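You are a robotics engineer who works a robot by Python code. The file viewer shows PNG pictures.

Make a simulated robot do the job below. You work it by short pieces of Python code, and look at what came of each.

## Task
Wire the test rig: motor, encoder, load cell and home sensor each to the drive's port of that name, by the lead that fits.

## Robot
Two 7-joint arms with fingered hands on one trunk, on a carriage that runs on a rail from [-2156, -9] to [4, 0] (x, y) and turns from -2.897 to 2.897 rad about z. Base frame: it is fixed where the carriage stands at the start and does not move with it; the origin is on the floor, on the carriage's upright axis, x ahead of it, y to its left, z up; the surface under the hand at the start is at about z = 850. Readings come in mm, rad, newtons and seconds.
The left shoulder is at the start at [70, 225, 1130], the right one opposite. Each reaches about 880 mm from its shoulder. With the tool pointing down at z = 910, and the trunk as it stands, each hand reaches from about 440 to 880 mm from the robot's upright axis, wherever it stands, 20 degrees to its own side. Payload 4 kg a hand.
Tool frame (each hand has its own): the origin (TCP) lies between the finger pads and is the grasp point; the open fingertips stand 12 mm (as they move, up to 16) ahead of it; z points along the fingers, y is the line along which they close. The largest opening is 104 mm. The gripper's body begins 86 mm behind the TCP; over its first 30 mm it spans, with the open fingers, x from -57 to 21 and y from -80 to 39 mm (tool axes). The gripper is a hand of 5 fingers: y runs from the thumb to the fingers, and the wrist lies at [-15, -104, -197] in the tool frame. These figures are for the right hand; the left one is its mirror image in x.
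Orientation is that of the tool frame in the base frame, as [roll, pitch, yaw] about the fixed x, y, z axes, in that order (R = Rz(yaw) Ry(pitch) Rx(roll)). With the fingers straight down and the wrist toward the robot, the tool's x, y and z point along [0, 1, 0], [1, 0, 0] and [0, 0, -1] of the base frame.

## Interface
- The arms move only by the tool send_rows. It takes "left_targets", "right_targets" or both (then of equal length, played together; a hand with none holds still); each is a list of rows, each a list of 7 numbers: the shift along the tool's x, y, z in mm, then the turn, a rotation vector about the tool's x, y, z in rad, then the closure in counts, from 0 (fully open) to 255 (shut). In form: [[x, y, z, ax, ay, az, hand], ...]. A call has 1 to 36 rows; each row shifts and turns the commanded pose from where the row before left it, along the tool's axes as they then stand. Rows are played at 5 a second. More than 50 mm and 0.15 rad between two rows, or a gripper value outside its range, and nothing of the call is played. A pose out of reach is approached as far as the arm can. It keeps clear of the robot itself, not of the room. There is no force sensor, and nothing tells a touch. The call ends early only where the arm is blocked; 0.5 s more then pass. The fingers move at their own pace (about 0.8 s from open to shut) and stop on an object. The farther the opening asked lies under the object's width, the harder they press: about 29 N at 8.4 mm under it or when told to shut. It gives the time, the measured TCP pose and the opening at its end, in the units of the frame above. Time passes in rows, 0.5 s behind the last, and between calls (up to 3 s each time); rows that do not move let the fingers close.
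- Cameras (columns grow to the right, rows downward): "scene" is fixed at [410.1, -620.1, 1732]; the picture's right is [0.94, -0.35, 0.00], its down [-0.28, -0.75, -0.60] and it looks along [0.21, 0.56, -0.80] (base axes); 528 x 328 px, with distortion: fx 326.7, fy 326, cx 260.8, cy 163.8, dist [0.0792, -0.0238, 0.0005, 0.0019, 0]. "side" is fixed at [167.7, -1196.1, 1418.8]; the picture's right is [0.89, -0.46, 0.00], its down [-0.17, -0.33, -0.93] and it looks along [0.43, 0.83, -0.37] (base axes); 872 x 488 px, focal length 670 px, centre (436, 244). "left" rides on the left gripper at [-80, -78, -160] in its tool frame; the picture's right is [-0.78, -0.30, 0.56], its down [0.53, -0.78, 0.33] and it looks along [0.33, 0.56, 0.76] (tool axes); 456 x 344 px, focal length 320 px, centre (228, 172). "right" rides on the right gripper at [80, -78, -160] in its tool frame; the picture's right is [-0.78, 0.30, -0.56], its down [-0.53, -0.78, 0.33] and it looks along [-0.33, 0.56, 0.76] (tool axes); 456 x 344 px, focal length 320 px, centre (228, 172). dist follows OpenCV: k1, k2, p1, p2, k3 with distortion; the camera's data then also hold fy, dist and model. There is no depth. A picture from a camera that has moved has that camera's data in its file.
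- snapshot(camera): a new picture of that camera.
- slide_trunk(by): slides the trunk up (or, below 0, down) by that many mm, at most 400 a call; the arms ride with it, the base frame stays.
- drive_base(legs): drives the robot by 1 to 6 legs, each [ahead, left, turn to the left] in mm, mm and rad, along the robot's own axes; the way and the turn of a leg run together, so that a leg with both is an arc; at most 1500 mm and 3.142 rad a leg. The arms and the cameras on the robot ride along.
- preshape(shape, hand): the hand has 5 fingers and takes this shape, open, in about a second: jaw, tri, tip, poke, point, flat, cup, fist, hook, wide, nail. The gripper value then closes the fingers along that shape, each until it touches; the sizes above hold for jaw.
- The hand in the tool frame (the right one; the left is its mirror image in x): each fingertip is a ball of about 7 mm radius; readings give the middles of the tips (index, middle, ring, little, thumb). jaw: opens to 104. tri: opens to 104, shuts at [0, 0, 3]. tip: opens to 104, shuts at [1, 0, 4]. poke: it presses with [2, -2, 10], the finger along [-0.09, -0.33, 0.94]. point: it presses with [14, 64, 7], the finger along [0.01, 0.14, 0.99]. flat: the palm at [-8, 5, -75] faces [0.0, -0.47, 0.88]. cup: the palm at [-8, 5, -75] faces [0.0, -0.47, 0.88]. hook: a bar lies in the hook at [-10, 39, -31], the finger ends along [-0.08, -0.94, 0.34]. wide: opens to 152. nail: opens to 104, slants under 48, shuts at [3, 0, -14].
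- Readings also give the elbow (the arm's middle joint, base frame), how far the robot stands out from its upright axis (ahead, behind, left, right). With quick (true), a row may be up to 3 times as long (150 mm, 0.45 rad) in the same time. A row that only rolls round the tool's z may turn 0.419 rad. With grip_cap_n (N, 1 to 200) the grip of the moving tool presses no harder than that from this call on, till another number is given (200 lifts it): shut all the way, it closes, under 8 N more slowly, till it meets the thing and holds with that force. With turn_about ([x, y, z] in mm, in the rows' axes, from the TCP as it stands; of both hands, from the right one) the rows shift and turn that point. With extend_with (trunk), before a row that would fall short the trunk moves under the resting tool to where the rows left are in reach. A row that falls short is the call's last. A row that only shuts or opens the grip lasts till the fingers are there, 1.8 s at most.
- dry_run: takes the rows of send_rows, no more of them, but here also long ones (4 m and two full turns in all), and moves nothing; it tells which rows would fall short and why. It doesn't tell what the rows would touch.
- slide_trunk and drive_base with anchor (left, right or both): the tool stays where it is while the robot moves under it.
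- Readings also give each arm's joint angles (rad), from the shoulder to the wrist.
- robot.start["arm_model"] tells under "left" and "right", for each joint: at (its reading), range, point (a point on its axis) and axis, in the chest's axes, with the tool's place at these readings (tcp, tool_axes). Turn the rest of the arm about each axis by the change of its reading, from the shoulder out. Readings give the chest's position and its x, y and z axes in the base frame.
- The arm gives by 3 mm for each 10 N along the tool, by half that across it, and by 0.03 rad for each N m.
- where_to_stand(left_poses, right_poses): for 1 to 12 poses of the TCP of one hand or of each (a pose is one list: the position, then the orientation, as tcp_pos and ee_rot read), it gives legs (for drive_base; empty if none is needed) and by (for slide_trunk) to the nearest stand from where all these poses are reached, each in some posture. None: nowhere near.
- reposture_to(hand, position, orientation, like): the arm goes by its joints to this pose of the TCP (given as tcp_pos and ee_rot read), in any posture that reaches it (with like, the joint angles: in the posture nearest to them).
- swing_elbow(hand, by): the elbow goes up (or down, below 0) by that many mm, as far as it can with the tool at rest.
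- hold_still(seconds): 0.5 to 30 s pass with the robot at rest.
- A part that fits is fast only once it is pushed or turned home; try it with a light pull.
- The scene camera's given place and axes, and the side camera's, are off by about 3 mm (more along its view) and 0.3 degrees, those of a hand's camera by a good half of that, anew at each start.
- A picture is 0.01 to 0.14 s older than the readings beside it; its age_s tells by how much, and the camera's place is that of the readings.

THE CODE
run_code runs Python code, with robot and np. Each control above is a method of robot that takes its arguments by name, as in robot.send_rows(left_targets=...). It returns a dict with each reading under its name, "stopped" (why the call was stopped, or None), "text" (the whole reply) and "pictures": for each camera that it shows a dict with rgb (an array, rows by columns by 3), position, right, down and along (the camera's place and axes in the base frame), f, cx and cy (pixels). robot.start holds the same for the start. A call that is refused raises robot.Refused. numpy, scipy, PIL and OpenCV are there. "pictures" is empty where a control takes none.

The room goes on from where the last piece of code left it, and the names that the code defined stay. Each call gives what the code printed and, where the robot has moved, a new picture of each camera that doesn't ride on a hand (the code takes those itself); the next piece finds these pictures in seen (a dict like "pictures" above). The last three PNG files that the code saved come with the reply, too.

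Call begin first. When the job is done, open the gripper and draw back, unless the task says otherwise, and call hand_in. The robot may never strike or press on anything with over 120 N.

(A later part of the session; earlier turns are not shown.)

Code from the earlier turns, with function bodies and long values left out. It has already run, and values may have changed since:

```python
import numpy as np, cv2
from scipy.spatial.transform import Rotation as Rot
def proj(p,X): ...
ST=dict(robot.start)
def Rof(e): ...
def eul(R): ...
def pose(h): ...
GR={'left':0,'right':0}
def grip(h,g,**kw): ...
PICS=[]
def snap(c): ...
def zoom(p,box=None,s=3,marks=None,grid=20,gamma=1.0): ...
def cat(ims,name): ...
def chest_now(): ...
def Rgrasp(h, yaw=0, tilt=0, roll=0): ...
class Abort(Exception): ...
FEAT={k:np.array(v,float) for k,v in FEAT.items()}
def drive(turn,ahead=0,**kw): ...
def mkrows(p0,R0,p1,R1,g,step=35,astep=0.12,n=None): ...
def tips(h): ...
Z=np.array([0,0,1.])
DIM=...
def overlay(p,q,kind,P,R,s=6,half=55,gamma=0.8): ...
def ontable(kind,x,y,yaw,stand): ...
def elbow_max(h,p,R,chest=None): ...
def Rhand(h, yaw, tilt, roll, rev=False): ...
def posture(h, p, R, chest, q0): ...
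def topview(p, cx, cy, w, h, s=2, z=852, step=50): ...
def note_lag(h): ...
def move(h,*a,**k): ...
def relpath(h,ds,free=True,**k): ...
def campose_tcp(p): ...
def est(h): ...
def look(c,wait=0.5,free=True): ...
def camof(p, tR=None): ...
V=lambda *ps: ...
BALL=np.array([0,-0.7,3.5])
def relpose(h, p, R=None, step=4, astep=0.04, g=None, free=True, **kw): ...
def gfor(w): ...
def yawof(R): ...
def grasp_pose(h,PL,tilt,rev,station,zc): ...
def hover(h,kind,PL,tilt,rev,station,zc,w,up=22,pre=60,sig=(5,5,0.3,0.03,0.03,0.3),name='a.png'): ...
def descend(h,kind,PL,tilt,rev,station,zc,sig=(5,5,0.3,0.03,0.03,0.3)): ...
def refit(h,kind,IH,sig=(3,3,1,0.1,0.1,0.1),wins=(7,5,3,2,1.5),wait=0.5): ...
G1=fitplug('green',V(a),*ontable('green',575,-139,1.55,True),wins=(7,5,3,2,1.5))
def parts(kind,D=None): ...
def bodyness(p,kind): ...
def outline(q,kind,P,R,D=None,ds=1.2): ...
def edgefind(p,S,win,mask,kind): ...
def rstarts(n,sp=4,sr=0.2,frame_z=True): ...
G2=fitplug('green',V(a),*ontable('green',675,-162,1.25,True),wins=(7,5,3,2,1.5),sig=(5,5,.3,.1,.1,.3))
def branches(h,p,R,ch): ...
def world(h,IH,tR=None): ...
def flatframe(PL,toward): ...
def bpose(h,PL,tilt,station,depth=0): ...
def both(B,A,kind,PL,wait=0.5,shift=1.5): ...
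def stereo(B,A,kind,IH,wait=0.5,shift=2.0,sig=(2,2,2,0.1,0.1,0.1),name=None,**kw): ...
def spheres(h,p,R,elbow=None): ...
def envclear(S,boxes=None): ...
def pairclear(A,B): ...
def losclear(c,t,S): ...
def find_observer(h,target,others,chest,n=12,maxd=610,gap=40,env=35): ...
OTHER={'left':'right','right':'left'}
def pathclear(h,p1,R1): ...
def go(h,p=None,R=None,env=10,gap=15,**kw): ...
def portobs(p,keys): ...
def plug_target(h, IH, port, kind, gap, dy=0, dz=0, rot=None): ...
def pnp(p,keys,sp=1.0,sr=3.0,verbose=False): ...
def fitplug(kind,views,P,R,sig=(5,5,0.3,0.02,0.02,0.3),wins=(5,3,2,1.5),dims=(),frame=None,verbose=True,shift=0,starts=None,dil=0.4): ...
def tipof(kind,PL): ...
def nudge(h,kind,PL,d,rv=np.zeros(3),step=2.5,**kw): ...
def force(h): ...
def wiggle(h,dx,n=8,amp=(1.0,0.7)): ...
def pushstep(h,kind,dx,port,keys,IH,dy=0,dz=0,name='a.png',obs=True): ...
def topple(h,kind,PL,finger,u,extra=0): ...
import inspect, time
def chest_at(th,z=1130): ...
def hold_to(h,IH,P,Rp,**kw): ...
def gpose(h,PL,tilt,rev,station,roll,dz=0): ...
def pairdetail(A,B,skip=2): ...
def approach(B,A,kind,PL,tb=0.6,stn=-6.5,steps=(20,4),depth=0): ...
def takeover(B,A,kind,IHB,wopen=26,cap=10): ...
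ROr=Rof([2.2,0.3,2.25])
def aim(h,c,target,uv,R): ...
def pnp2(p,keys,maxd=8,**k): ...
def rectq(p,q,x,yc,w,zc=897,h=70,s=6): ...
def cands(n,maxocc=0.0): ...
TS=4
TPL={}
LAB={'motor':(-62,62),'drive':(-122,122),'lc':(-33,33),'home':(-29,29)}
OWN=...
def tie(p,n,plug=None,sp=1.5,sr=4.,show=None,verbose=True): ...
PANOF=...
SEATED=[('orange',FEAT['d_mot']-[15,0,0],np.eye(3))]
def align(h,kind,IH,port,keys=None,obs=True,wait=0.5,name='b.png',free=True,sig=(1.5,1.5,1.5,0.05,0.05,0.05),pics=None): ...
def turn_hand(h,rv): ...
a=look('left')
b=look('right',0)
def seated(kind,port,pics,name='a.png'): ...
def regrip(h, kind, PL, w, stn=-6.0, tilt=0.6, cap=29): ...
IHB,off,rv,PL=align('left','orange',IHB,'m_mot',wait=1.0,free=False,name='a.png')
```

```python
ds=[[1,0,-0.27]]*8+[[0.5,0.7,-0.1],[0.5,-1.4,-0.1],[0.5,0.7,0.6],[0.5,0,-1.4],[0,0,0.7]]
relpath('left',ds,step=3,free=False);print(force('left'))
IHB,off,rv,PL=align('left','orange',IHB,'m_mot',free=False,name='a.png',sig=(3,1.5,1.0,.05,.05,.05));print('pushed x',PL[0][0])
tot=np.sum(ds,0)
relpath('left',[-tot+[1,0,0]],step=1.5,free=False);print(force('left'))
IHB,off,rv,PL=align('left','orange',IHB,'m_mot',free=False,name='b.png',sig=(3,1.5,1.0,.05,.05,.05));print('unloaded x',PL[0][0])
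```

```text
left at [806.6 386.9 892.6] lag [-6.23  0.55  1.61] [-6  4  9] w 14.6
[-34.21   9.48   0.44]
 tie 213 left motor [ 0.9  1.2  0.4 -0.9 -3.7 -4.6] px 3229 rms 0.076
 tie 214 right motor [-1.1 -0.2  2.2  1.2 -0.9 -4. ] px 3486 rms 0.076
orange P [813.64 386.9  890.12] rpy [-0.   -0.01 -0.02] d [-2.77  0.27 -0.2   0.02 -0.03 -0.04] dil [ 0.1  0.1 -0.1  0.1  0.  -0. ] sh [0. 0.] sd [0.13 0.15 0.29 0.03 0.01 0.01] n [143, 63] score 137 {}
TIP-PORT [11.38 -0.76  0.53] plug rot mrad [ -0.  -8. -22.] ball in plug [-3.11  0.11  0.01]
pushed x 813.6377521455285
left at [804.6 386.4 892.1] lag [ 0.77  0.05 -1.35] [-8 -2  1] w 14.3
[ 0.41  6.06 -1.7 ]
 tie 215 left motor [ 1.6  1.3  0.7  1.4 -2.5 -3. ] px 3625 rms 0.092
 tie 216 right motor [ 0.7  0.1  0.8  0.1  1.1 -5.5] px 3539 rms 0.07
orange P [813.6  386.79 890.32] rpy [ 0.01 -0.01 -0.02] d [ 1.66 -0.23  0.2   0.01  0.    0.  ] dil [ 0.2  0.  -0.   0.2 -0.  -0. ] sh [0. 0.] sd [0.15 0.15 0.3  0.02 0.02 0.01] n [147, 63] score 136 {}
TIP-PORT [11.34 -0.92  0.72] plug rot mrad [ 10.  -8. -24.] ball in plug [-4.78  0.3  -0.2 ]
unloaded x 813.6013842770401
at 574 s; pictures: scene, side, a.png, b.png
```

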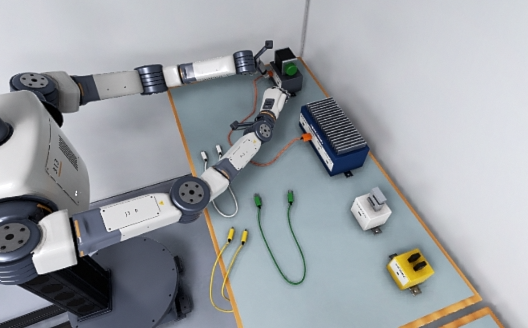

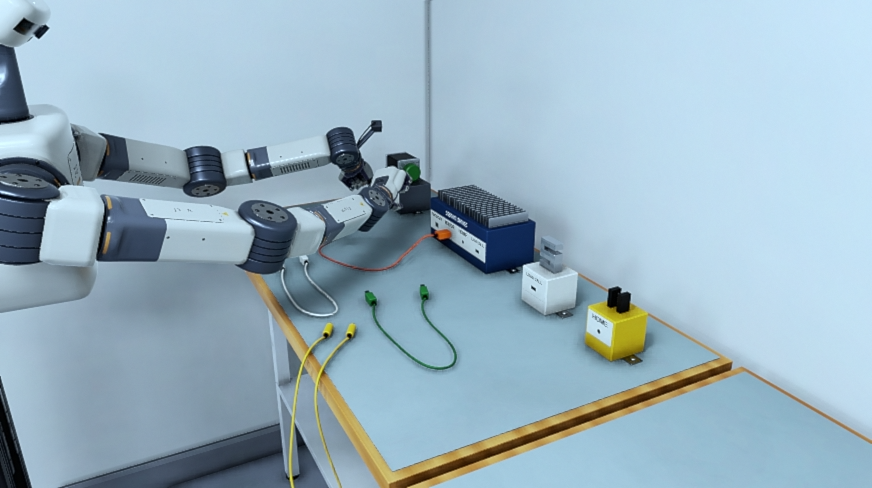

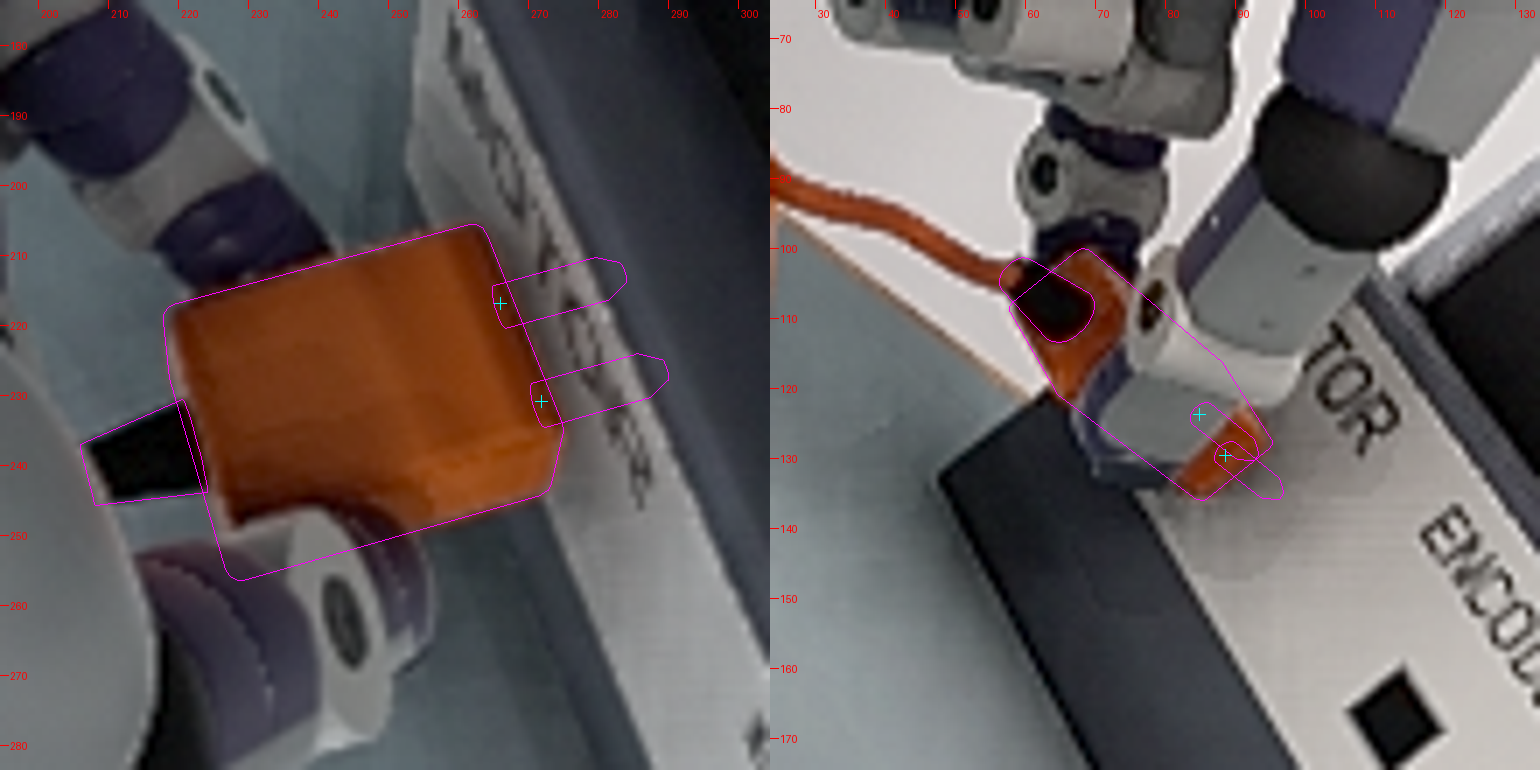

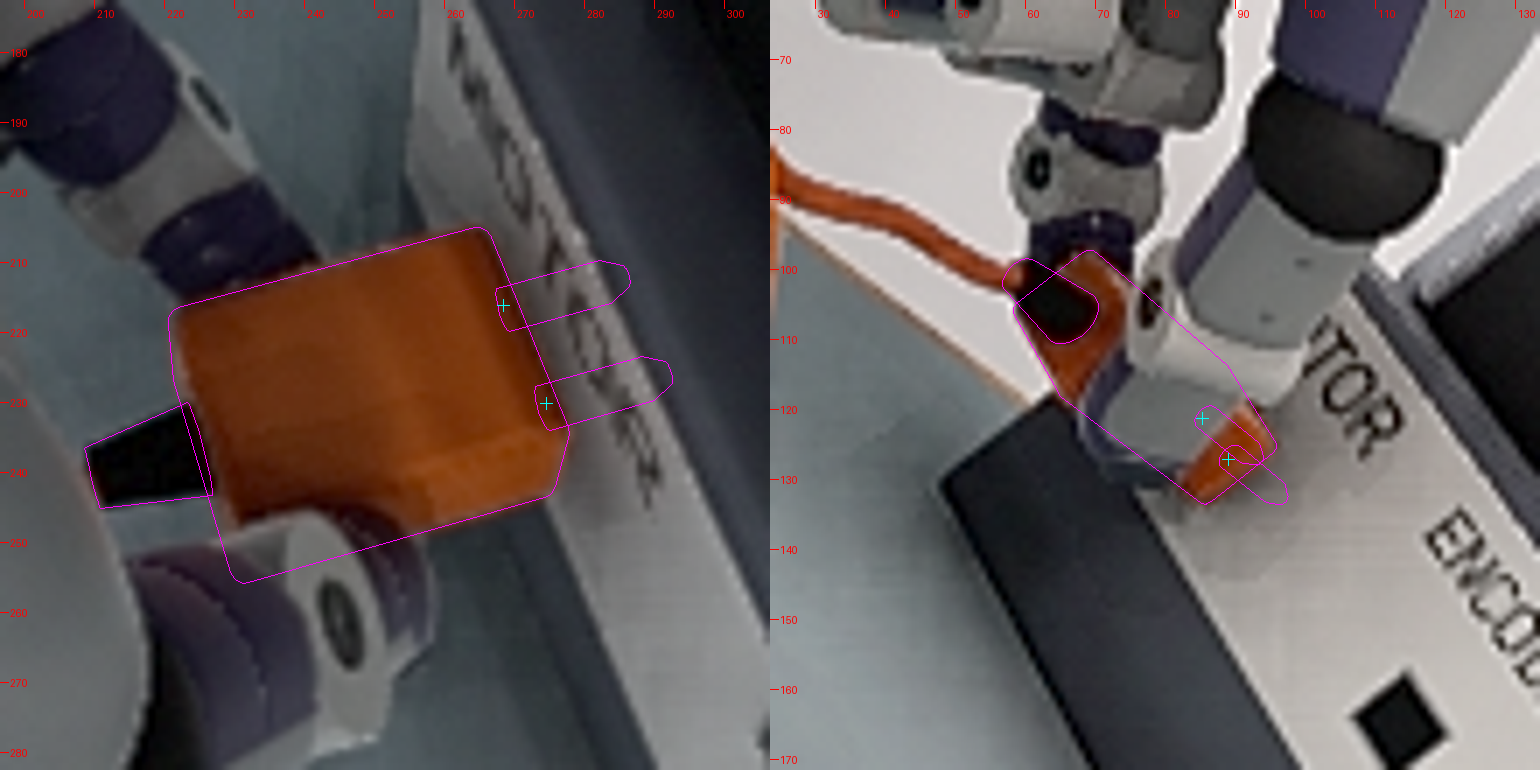

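```python
relpath('left',[[-2.2,0,0.4]],step=0.8,free=False);print(force('left'))
IHB,off,rv,PL=align('left','orange',IHB,'m_mot',free=False,name='b.png',sig=(3,1.5,1.0,.05,.05,.05));print('pulled x',PL[0][0])
if PL[0][0]<813.0: raise Abort('moved')
relpath('left',[[2.2,0,-0.4]],step=1.2,free=False)
grip('left',gfor(33));relpath('left',[[-8,0,25],[-25,0,35]],step=6)
a=look('left');b=look('right',0);PL=seated('orange','m_mot',[a,b])
```

```text
left at [803.1 386.  891.6] lag [ 1.47 -0.35 -2.25] [-7 -3  1] w 14.3
[ 2.93  3.38 -4.58]
 tie 217 left motor [ 2.8  0.1 -0.1  4.9 -2.5  2.3] px 3817 rms 0.164
 tie 218 right motor [ 1.1  0.3  0.2 -0.4  1.7 -6.6] px 3527 rms 0.069
orange P [812.95 385.89 890.28] rpy [ 0.01  0.01 -0.  ] d [ 0.08 -0.11  1.02 -0.    0.02  0.02] dil [ 0.5 -0.  -0.2  0.1 -0.  -0. ] sh [ 0. -0.] sd [0.16 0.14 0.27 0.02 0.01 0.01] n [145, 63] score 146 {}
TIP-PORT [10.7  -1.26  0.29] plug rot mrad [ 9.  7. -3.] ball in plug [-4.84  0.48 -1.29]
pulled x 812.9524610606202
Traceback (most recent call last):
  File "code118", line 4, in <module>
    if PL[0][0]<813.0: raise Abort('moved')
                       ^^^^^^^^^^^^^^^^^^^^
Abort: moved
at 575 s; pictures: scene, side, b.png
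```

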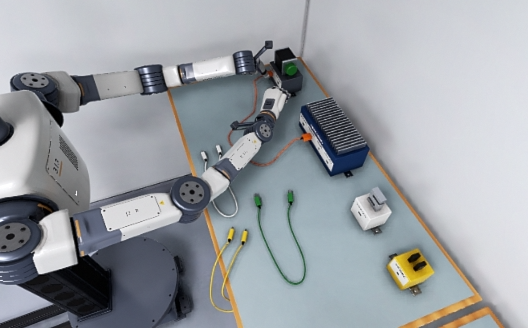

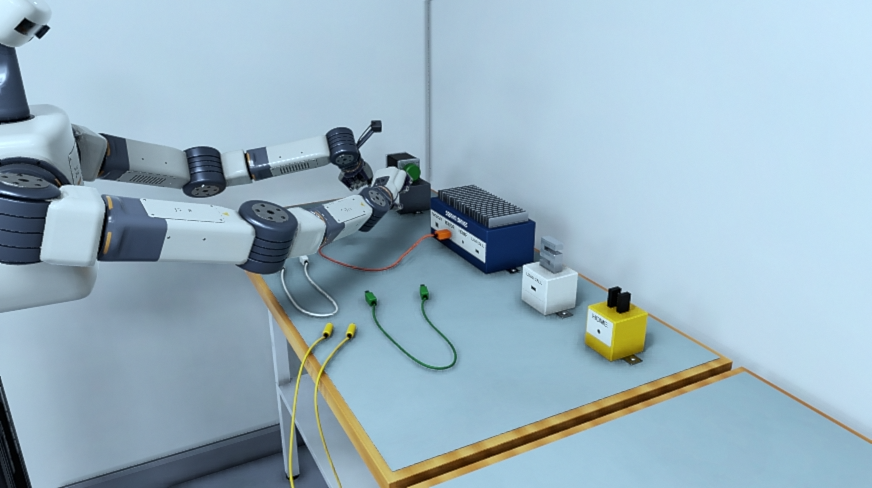

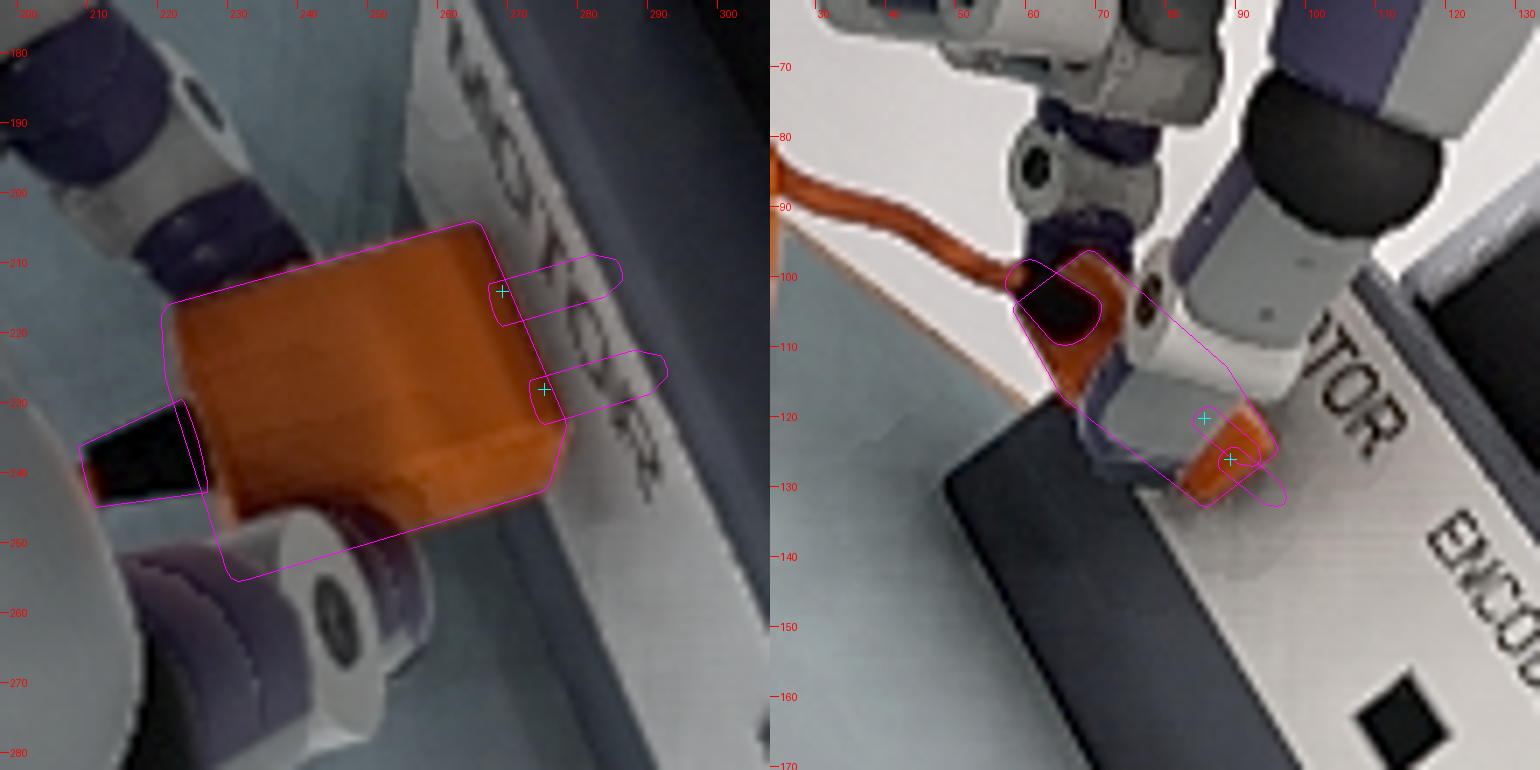

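```python
LASTX={}
def tie(p,n,plug=None,sp=1.5,sr=4.,show=None,verbose=True):
    T,x0,yc,w=TPL[n];q0=camof(p);If=p['rgb'].astype(np.float32).min(2);HF,WF=If.shape
    def cam(x):
        q=dict(q0);E=Rot.from_rotvec(x[3:]/1000).as_matrix();q['position']=q0['position']+x[:3]
        for k in('right','down','along'): q[k]=E@q0[k]
        return q
    gy,gz=np.meshgrid(np.linspace(LAB[n][0],LAB[n][1],13),np.linspace(-21,21,3));X=np.stack([np.full(gy.size,x0),yc-gy.ravel(),897-gz.ravel()],1)
    ok=(X-q0['position'])@q0['along']>60;uv=proj(q0,X);ok&=(uv[:,0]>-60)&(uv[:,0]<WF+60)&(uv[:,1]>-60)&(uv[:,1]<HF+60)
    if ok.sum()<6: print('panel not in view');return q0
    src=np.stack([(gy.ravel()+w/2)*TS-.5,(gz.ravel()+35)*TS-.5],1)[ok];X=X[ok]
    u0,v0=np.maximum(uv[ok].min(0)-22,0).astype(int);u1,v1=np.minimum(uv[ok].max(0)+22,[WF,HF]).astype(int)
    if u1-u0<20 or v1-v0<20: print('panel not in view');return q0
    ex=np.zeros((HF,WF),np.uint8);own=OWN.copy()
    if p['cam']=='left': own[:,0]=456-own[:,0]
    cv2.fillPoly(ex,[own.astype(np.int32)],1);h2=OTHER[p['cam']]
    for s in spheres(h2,*p['poses'][h2]):
        dz=(s[:3]-q0['position'])@q0['along']
        if dz>s[3]+20:
            c=proj(q0,s[:3]);d=np.linalg.norm(s[:3]-q0['position'])
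            if np.abs(c).max()<1500: cv2.circle(ex,(int(c[0]),int(c[1])),int((s[3]+5)*320*d/dz**2),1,-1)
    for kind,P,R in (plug or []):
        if (P-q0['position'])@q0['along']<60: continue
        m=np.zeros_like(ex)
        for x in parts(kind): cv2.fillConvexPoly(m,cv2.convexHull(proj(q0,P+x@R.T).round().astype(np.int32)),1)
        ex|=cv2.dilate(m,np.ones((9,9),np.uint8))
    rgb=cv2.GaussianBlur(p['rgb'],(0,0),0.7).astype(int);col=(rgb[...,0]-rgb[...,2]>30)|(rgb[...,1]-np.maximum(rgb[...,0],rgb[...,2])>15)
    if n!='home': ex|=cv2.dilate(col.astype(np.uint8),np.ones((5,5),np.uint8))
    ex[:2]=ex[-2:]=1;ex[:,:2]=ex[:,-2:]=1
    ex=ex[v0:v1,u0:u1];I=If[v0:v1,u0:u1];Hh,Wd=I.shape;S2=np.array([[3,0,1],[0,3,1],[0,0,1.]])
    def Hm(x): return cv2.findHomography(src,proj(cam(x),X)-[u0,v0],0)[0]
    def render(x,s):
        im=cv2.warpPerspective(T,S2@Hm(x),(Wd*3,Hh*3),flags=cv2.INTER_LINEAR);return cv2.GaussianBlur(cv2.resize(im,(Wd,Hh),interpolation=cv2.INTER_AREA),(0,0),s)
    Vm=np.zeros_like(T);Vm[int(10.5*TS):int(62*TS),int((w/2+LAB[n][0]-1.5)*TS):int((w/2+LAB[n][1]+1.5)*TS)]=1
    Pr=np.diag(1/np.r_[[sp]*3,[sr]*3]**2)
    def run(x,sched):
        for s,it in sched:
            Ib=cv2.GaussianBlur(I,(0,0),s);sr_=np.hypot(s,0.35)
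            for _ in range(it):
                P=render(x,sr_);m=(cv2.warpPerspective(Vm,Hm(x),(Wd,Hh))>0.99)&(ex==0)
                if m.sum()<150: return 9,x,0
                wgt=m.astype(np.float32)
                for k in range(2):
                    B=lambda z,wg=wgt:cv2.GaussianBlur((z*wg).astype(np.float32),(0,0),7)
                    n0=np.maximum(B(1.0),1e-5);mp=B(P)/n0;mi=B(Ib)/n0;vp=B(P*P)/n0-mp**2;cv=B(P*Ib)/n0-mp*mi
                    g0=np.maximum(0.85*mi/np.maximum(mp,0.2),20);g=np.clip((cv+0.01*g0)/(vp+0.01),0.5*g0,1.5*g0);r=Ib-(mi+g*(P-mp))
                    wgt=(m/(1+(r/(0.15*g0))**2)).astype(np.float32)
                J=[]
                for k in range(6):
                    e=np.zeros(6);e[k]=0.12 if k<3 else 0.5;D=(render(x+e,sr_)-render(x-e,sr_))/(2*e[k]);D=D-B(D)/n0;J.append((g*D/g0)[m])
                J=np.stack(J,1);rr=(r/g0)[m];ww=wgt[m]/0.2**2
                x=x+np.linalg.solve(J.T@(J*ww[:,None])+Pr,J.T@(rr*ww)-Pr@x)
        return float(np.sqrt(np.mean(np.minimum(rr**2,0.09)))),x,int(m.sum())
    def shifted(du,dv): return np.r_[0,0,0,(q0['down']*-du+q0['right']*dv)*1000/320]
    fine_=((1.2,3),(0.7,4));res=[run(LASTX.get(p['cam'],np.zeros(6)),fine_)]
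    if res[0][0]>0.075: res.append(run(np.zeros(6),((2.2,3),)+fine_))
    for du,dv in ((3,0),(-3,0),(0,3),(0,-3)):
        if min(r_[0] for r_ in res)>0.085: res.append(run(shifted(du,dv),((1.5,2),)+fine_))
    c,x,npx=min(res,key=lambda r_:r_[0])
    if c>1: print('panel hidden');return q0
    LASTX[p['cam']]=x
    if verbose: print(' tie',p['id'],p['cam'],n,x.round(1),'px',npx,'rms',[round(r_[0],3) for r_ in res])
    return cam(x)
t0=time.time()
for i in (215,217,205,201):
    LASTX.clear();_=align('left','orange',IHB,'m_mot',pics=[PICS[i],PICS[i+1]],sig=(3,1.5,1.0,.05,.05,.05))
print(time.time()-t0)
```

```text
tie 215 left motor [ 1.5  1.3  0.7  1.8 -3.  -3.1] px 3555 rms [0.097, 0.078]
 tie 216 right motor [ 0.8  0.2  0.7  0.2  0.8 -5.3] px 3496 rms [0.066]
orange P [813.57 386.77 890.49] rpy [ 0.01 -0.01 -0.03] d [-0.11  0.08 -0.9   0.   -0.02 -0.02] dil [ 0.2  0.1 -0.   0.2 -0.  -0. ] sh [-0.   0.1] sd [0.15 0.15 0.3  0.02 0.02 0.01] n [147, 63] score 136 {}
TIP-PORT [11.31 -0.94  0.97] plug rot mrad [  9. -11. -24.] ball in plug [-4.75  0.34 -0.31]
 tie 217 left motor [ 2.   1.4  1.1  2.6 -4.1 -4.7] px 3670 rms [0.216, 0.14, 0.22, 0.076]
 tie 218 right motor [ 1.2  0.3  0.1 -0.3  1.3 -6.5] px 3529 rms [0.066]
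orange P [813.49 386.85 890.32] rpy [ 0.01  0.   -0.01] d [ 0.41  0.36 -1.08  0.   -0.   -0.01] dil [ 0.3 -0.1 -0.1  0.1 -0.  -0.1] sh [-0.   0.1] sd [0.16 0.14 0.28 0.02 0.02 0.01] n [146, 62] score 139 {}
TIP-PORT [11.23 -0.62  0.42] plug rot mrad [  9.   4. -15.] ball in plug [-5.25  0.1  -0.2 ]
 tie 205 left motor [ 3.   1.   0.3 -0.1 -2.9 -4.3] px 2601 rms [0.22, 0.104, 0.231, 0.079]
 tie 206 right motor [-0.9 -0.2  1.6  1.5 -0.7 -3.5] px 3534 rms [0.086, 0.086, 0.086, 0.086, 0.086, 0.086]
orange P [813.66 386.15 890.44] rpy [ 0.02 -0.01 -0.02] d [-0.26  1.3  -2.94 -0.01 -0.04 -0.1 ] dil [ 0.  -0.1 -0.1 -0.1 -0.  -0. ] sh [-0.1  0. ] sd [0.14 0.16 0.3  0.03 0.02 0.01] n [127, 60] score 121 {}
TIP-PORT [11.41 -1.37  0.85] plug rot mrad [ 23.  -8. -17.] ball in plug [-4.61 -1.21  1.88]
 tie 201 left motor [ 2.2  1.5  0.1 -0.2 -5.2 -5.1] px 3625 rms [0.219, 0.175, 0.223, 0.084]
 tie 202 right motor [-0.6  0.3  1.1  1.1  0.7 -5.1] px 3717 rms [0.076, 0.076]
orange P [808.36 385.56 889.83] rpy [ 0.01 -0.04  0.02] d [ 1.71  1.83 -2.96 -0.02 -0.07 -0.06] dil [ 0.1 -0.2  0.1  0.  -0.   0.1] sh [-0.1  0.1] sd [0.15 0.16 0.28 0.02 0.01 0.01] n [140, 61] score 130 {}
TIP-PORT [ 6.08 -0.85  1.09] plug rot mrad [ 11. -39.  24.] ball in plug [-6.57 -1.52  2.08]
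22.93387246131897
at 575 s; pictures: b.png
```

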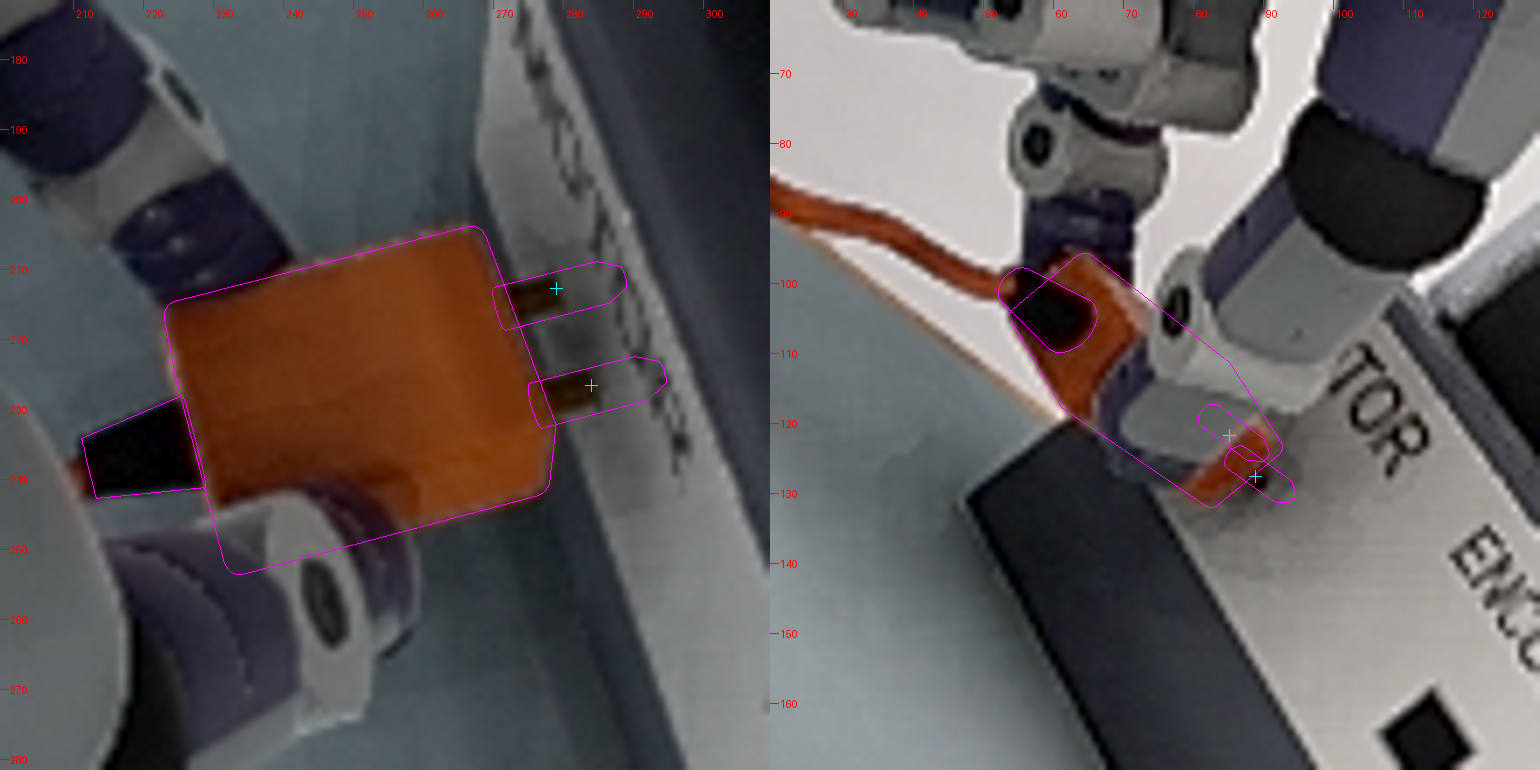

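```python
relpath('left',[[7,0,-1.5]],step=1.2,free=False);print(force('left'))
relpath('left',[[-4.8,0,1.3]],step=1.5,free=False)
grip('left',gfor(33));relpath('left',[[-8,0,25],[-25,0,35]],step=6)
a=look('left');b=look('right',0);PL=seated('orange','m_mot',[a,b],name='b.png')
SEATED.append(('orange',FEAT['m_mot']-[15.3,0,0],np.eye(3)))
go('right',[735,110,1020],ROr,step=20)
go('right',[560,-330,1100],Rof([2.59,-0.2,1.5]))
go('left',[690,420,1040],Rgrasp('left',-0.3,0.4))
topview(snap('scene'),640,-40,1100,500,s=1.6).save('a.png')
```

```text
left at [805.2 386.7 892.4] lag [-3.43  0.35  0.05] [-10   1   7] w 14.3
[-20.95   8.11  -2.07]
left at [803.  386.4 892.8] lag [-0.83  0.05 -0.85] [-8 -2  3] w 14.3
left width 35.2 tips [[0.5, 24.8, 3.7], [8.8, -3.6, -47.3], [24.7, -7.0, -55.7], [35.9, -6.9, -63.7], [0.0, -24.9, 3.1]]
left at [772.1 386.9 953.1] lag [ 1.27  0.55 -0.55] [-8 -2 -1] w 34.1
 tie 219 left motor [ 1.4  1.2  0.5  2.6 -6.5 -5.1] px 2596 rms [0.053]
 tie 220 right motor [ 0.6  0.4  0.4  1.   1.6 -7.6] px 4042 rms [0.057]
orange P [813.73 387.13 889.86] rpy [-0.01  0.   -0.01] d [-0.02  0.08  0.06 -0.01  0.   -0.01] dil [ 0.2 -0.  -0.1  0.  -0.   0. ] sh [0.2 0.1] sd [0.15 0.12 0.25 0.02 0.01 0.01] n [126, 86] score 167 {}
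GAP to face 0.32
right at [ 736.   107.7 1020.2] err [ 1.  -2.3  0.2] [7 4 2] w 29.3 elb [368.2, -271.9, 985.0]
right at [ 558.5 -327.4 1101.2] err [-1.5  2.6  1.2] [-2 -1 -2] w 29.3 elb [165.5, -538.3, 1035.3]
left at [ 689.5  418.2 1041.5] err [-0.5 -1.8  1.5] [-3  6  1] w 34.1 elb [318.8, 449.9, 1052.5]
at 590 s; pictures: scene, side, b.png, a.png
```

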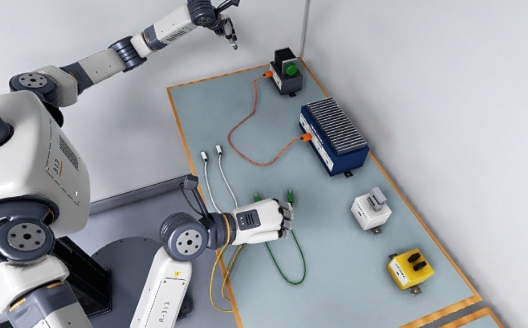

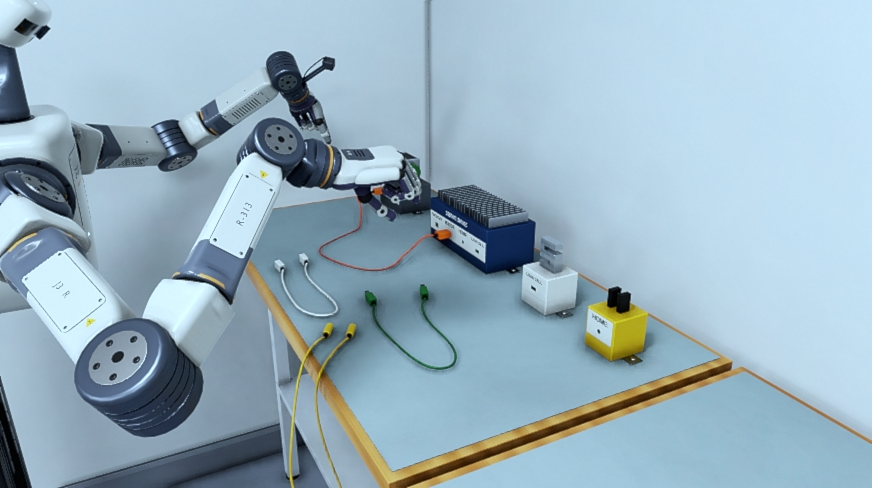

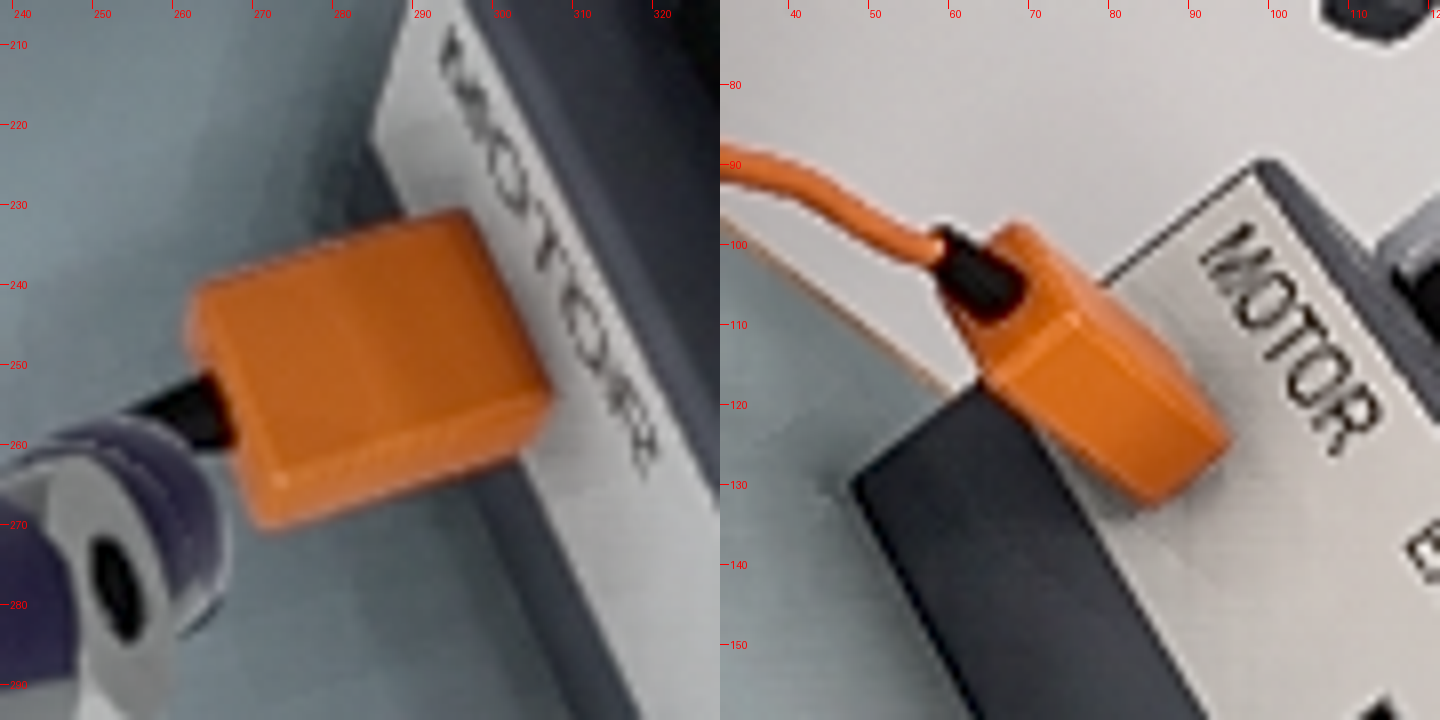

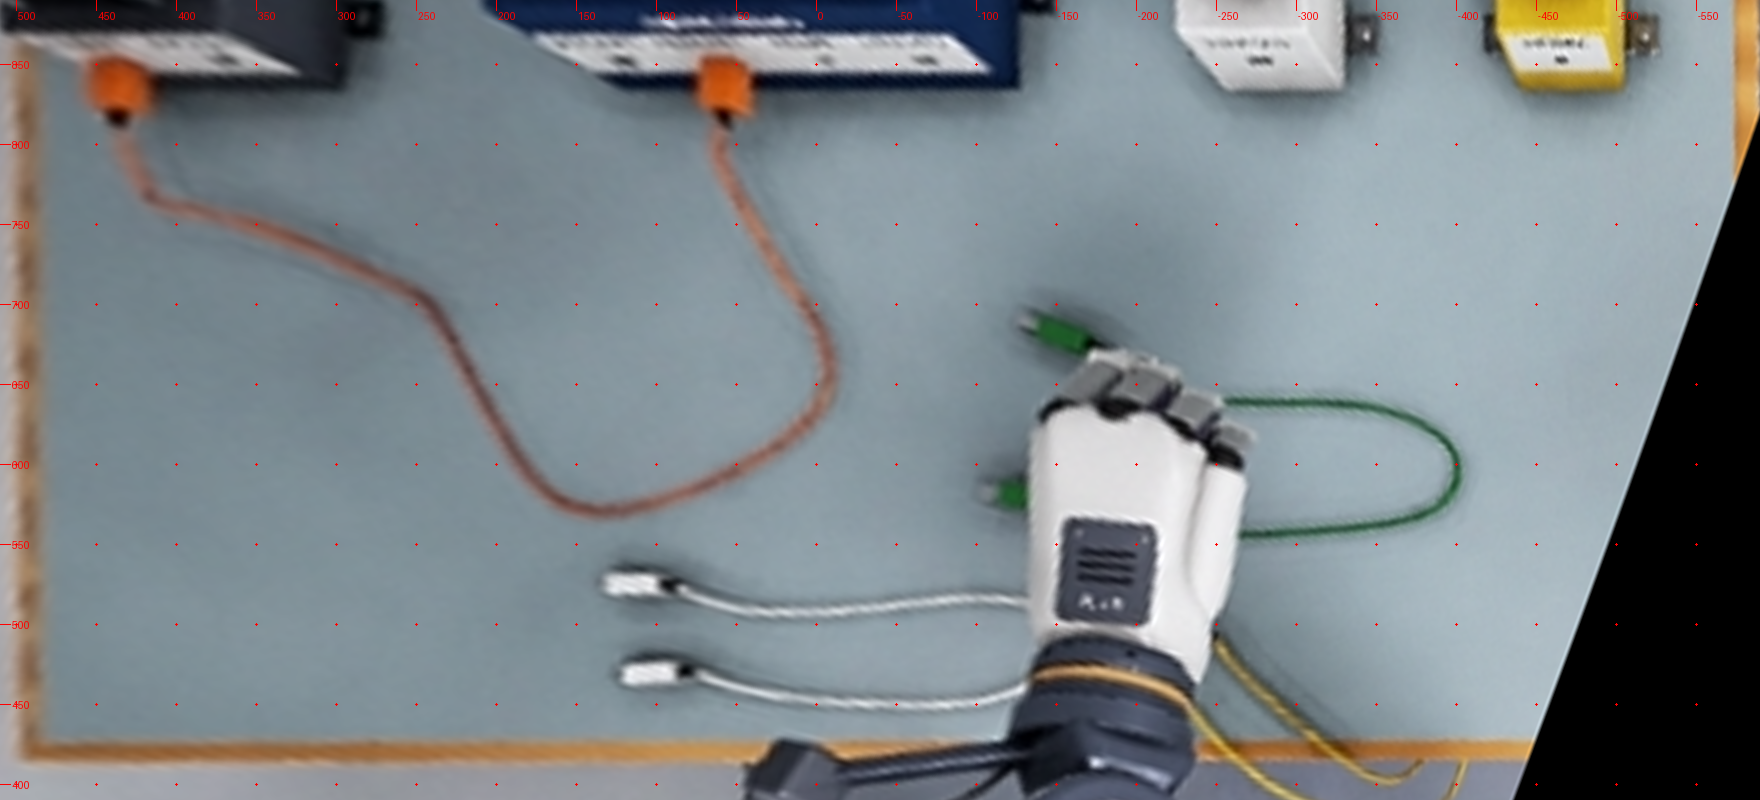

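```python
print(np.round(ST['right_joint angles'],2),np.round(ST['left_joint angles'],2));print(G1[0],eul(G1[1]),G2[0],eul(G2[1]))
drive(0.15-ST['robot x, y, heading'][2],anchor='both')
ch=chest_now()
for n,p,R in (('place',[680,-125,860],Rhand('right',-0.55,0.3,0)),('rev',[680,-125,860],Rhand('right',-0.5,0.43,0,True))):
    print(n,elbow_max('right',np.array(p,float),R)[1]);branches('right',np.array(p,float),R,ch)
G2=ontable('green',675,-162,1.17,True)
p,R=gpose('right',G2,0.3,False,0,0)
go('right',p+Z*90,R,g=gfor(30));print(np.round(ST['right_joint angles'],2))
go('right',p+Z*30,R,step=15)
a=look('right');G2=fitplug('green',V(a),*G2,sig=(6,6,0.4,0.05,0.05,0.3),wins=(7,5,3,2,1.5),starts=rstarts(4,sr=0.1))
overlay(a,camof(a),'green',*G2,half=70).save('a.png')
```

```text
[ 0.8   1.14 -0.36  2.2   0.77 -1.22  0.94] [ 1.19  0.82 -0.66  1.47  0.48 -1.79  1.58]
[ 573.92 -138.42  857.85] [ 1.55 -0.    1.49] [ 674.57 -162.07  857.85] [1.53 0.01 1.24]
base [-0.4, -2.2, 0.151] chest [0.3, 1.0, 1126.4] L [690.3, 417.0, 1039.9] [304.4, 431.1, 1063.2] R [558.2, -328.7, 1099.5] [101.3, -539.3, 1227.8]
place 612.8452581482163
    1 (0.06, array([ 1.54,  0.21, -1.81,  0.89, -1.83,  1.95, -0.14]), array([ 443.79, -212.62, 1109.71]))
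rev 619.8359797241818
    1 (0.63, array([ 1.41,  0.64, -1.56,  0.83, -0.85,  1.23,  2.37]), array([ 410.11, -352.39, 1081.59]))
    1 (0.67, array([ 1.47,  0.63, -1.72,  0.83, -0.72,  1.19,  2.33]), array([ 412.39, -351.22, 1095.86]))
    1 (0.12, array([ 1.73, -0.02,  2.45,  0.83,  1.48,  1.48,  1.62]), array([ 438.86, -165.21, 1165.55]))
    -1 (0.71, array([ 1.31,  0.63, -1.31,  0.83,  2.08, -1.3 , -0.72]), array([ 406.59, -350.15, 1057.27]))
    -1 (0.71, array([ 1.31,  0.63, -1.31,  0.83,  2.09, -1.3 , -0.72]), array([ 406.71, -350.31, 1058.08]))
    -1 (0.4, array([ 1.49,  0.63, -1.76,  0.83,  2.46, -1.18, -0.82]), array([ 413.09, -350.51, 1099.93]))
    -1 (0.35, array([ 1.52,  0.63, -1.82,  0.83,  2.52, -1.17, -0.84]), array([ 414.1 , -349.25, 1105.85]))
    -1 (0.3, array([ 1.68, -0.08,  2.26,  0.83, -1.48, -1.56, -1.52]), array([ 437.75, -148.85, 1149.17]))
right at [ 672.  -162.2  951.3] err [-3.24  1.03  0.06] [-5 -2  6] w 31.6 elb [355.5, -384.1, 977.5]
[ 0.91  0.7  -0.6   1.78  0.6  -1.62  1.19]
right at [ 676.2 -161.8  893.4] err [0.96 1.43 2.16] [ 5  5 -4] w 31.6 elb [338.0, -390.8, 955.9]
green P [ 672.14 -164.07  857.84] rpy [1.58 0.02 1.23] d [-2.86 -2.07 -0.06 -0.01  0.01  0.06] dil [-0.3  0.  -0. ] sh [] sd [0.16 0.23 0.39 0.04 0.03 0.02] n [96] score 81 {}
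at 599 s; pictures: scene, side, a.png
```

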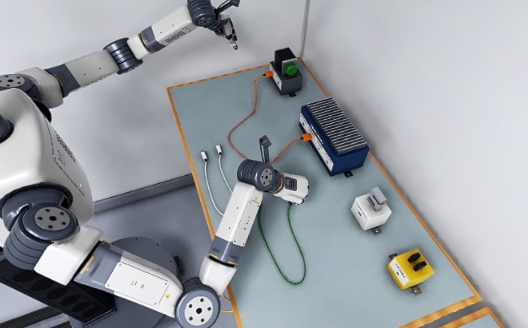

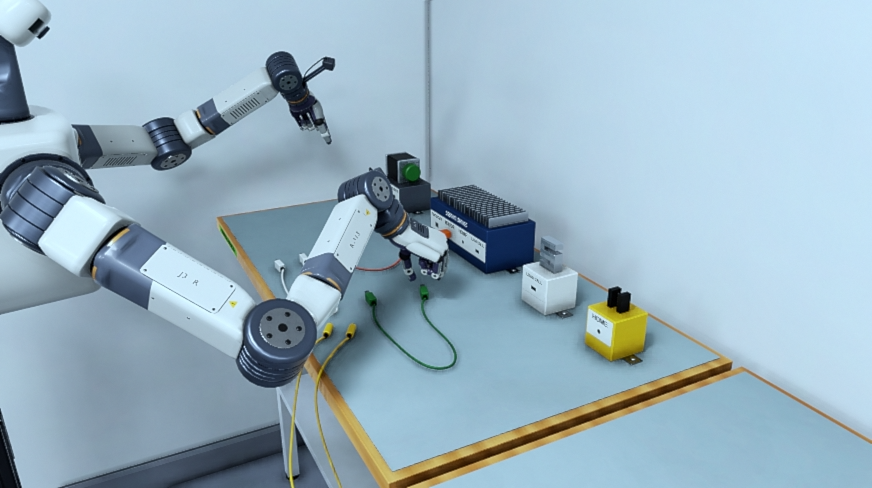

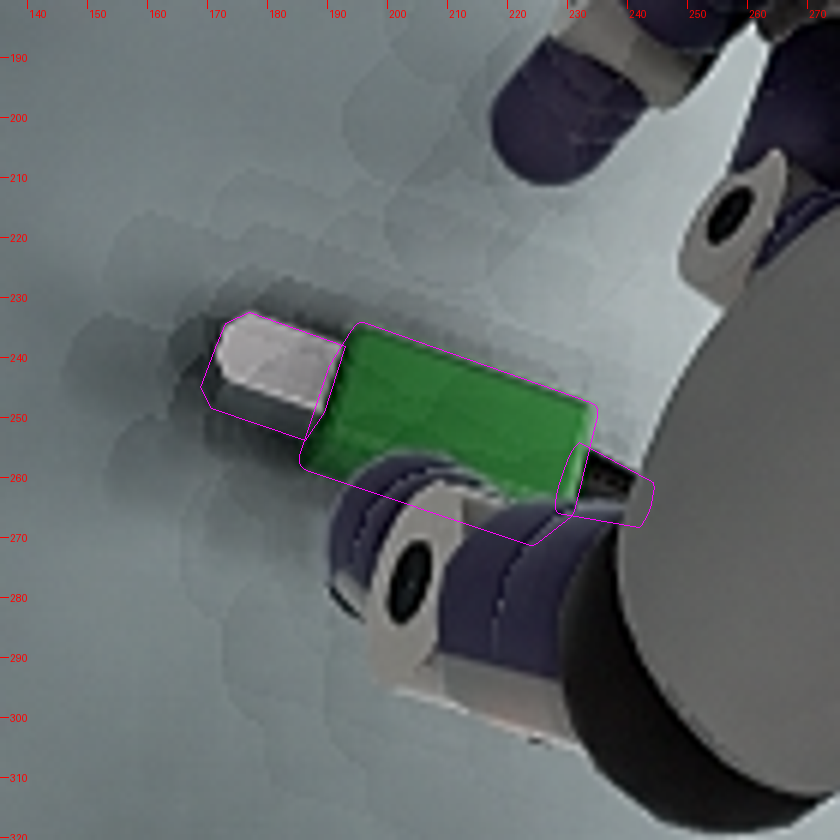

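```python
def pick(h,kind,PL,tilt,rev,station,roll=0,dz=0.7,lift=20,sig=(3,3,0.4,0.05,0.05,0.2)):
    p,R=gpose(h,PL,tilt,rev,station,roll,dz)
    relpose(h,p+Z*18,R);a=look(h,0);PL=fitplug(kind,V(a),*PL,sig=sig)
    p,R=gpose(h,PL,tilt,rev,station,roll,dz);relpose(h,p+Z*3,R,step=3.5)
    a=look(h,0);PL=fitplug(kind,V(a),*PL,sig=sig)
    p,R=gpose(h,PL,tilt,rev,station,roll,dz);relpose(h,p,R,step=2)
    a=look(h,0);PL=fitplug(kind,V(a),*PL,sig=sig);t,Rt=a['est']
    bp=PL[1].T@(t+Rt@BALL-PL[0]);print('ball in plug',bp,'tips z',(t+np.array(ST[h+'_fingertips'])[[0,4]]@Rt.T)[:,2])
    im0=overlay(a,camof(a),kind,*PL,s=5)
    if abs(bp[0]-station)>3 or np.abs(bp[1:]).max()>3.2: im0.save('a.png');raise Abort('off centre')
    grip(h,255,grip_cap_n=10);IH=(Rt.T@(PL[0]-t),Rt.T@PL[1])
    relpath(h,[Z*lift],step=5)
    IH,im=refit(h,kind,IH,sig=(2,2,2,0.15,0.15,0.15));cat([im0,im],'a.png')
    W=world(h,IH);print('held',W[0],eul(W[1]),'w',ST[h+'_width'],'ball in plug',IH[1].T@(BALL-IH[0]));return IH
IHA=pick('right','green',G2,0.3,False,0)
def reach(h,p,R):
    p0,Ra=pose(h);t=robot.dry_run(**{h+'_targets':mkrows(p0,Ra,np.array(p,float),R,GR[h],n=30)})['text'];return 'ok' if 'every row is in reach' in t else t[:160]
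for ps in (0.1,-0.1,-0.25,-0.4):
    print(ps,reach('right',[655,-130,865],Rhand('right',ps,0.3,0)))
```

```text
right at [ 673.7 -167.6  880.8] dlag [ 1.24 -2.33  0.92] [0 1 2] w 31.6
green P [ 672.41 -162.6   857.82] rpy [1.57 0.01 1.24] d [ 0.27  1.47 -0.02  0.   -0.01  0.  ] dil [-0.3  0.1  0. ] sh [] sd [0.15 0.19 0.39 0.03 0.03 0.01] n [145] score 121 {}
right at [ 674.4 -165.8  863.6] dlag [ 1.67 -1.99 -1.26] [ 0  1 -3] w 31.6
green P [ 673.31 -162.42  857.8 ] rpy [ 1.58 -0.01  1.25] d [ 0.9   0.17 -0.02  0.03 -0.    0.01] dil [-0.   0.1  0. ] sh [] sd [0.16 0.18 0.39 0.03 0.02 0.01] n [152] score 117 {}
right at [ 674.3 -165.3  862.2] dlag [ 0.65 -1.67  0.36] [ 2  1 -2] w 31.5
green P [ 673.55 -162.11  857.71] rpy [ 1.59 -0.02  1.25] d [ 0.25  0.32 -0.08  0.01  0.01 -0.  ] dil [-0.1 -0.1  0. ] sh [] sd [0.16 0.17 0.39 0.03 0.03 0.01] n [156] score 122 {}
ball in plug [-0.73  1.02 -0.15] tips z [857.52 858.7 ]
right width 8.7 tips [[1.6, 9.4, 3.6], [-7.1, -4.4, -51.7], [-25.0, -7.2, -60.2], [-36.5, -7.0, -65.9], [1.1, -14.1, 3.1]]
right at [ 673.  -164.4  881.8] lag [ 1.26 -0.34  1.42] [ 8  6 -7] w 6.8
green P [ 0.01 -1.64  5.5 ] rpy [-1.63 -0.32 -0.02] d [-0.4  -1.06  0.81 -0.08 -0.04 -0.04] dil [-0.1  0.  -0. ] sh [] sd [0.61 0.76 1.33 0.07 0.05 0.04] n [108] score 79 {}
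held [ 672.54 -162.13  876.73] [1.5  0.02 1.27] w 6.8 ball in plug [-0.66  1.83  1.05]
0.1 ok
-0.1 ok
-0.25 ok
-0.4 ok
at 606 s; pictures: scene, side, a.png
```

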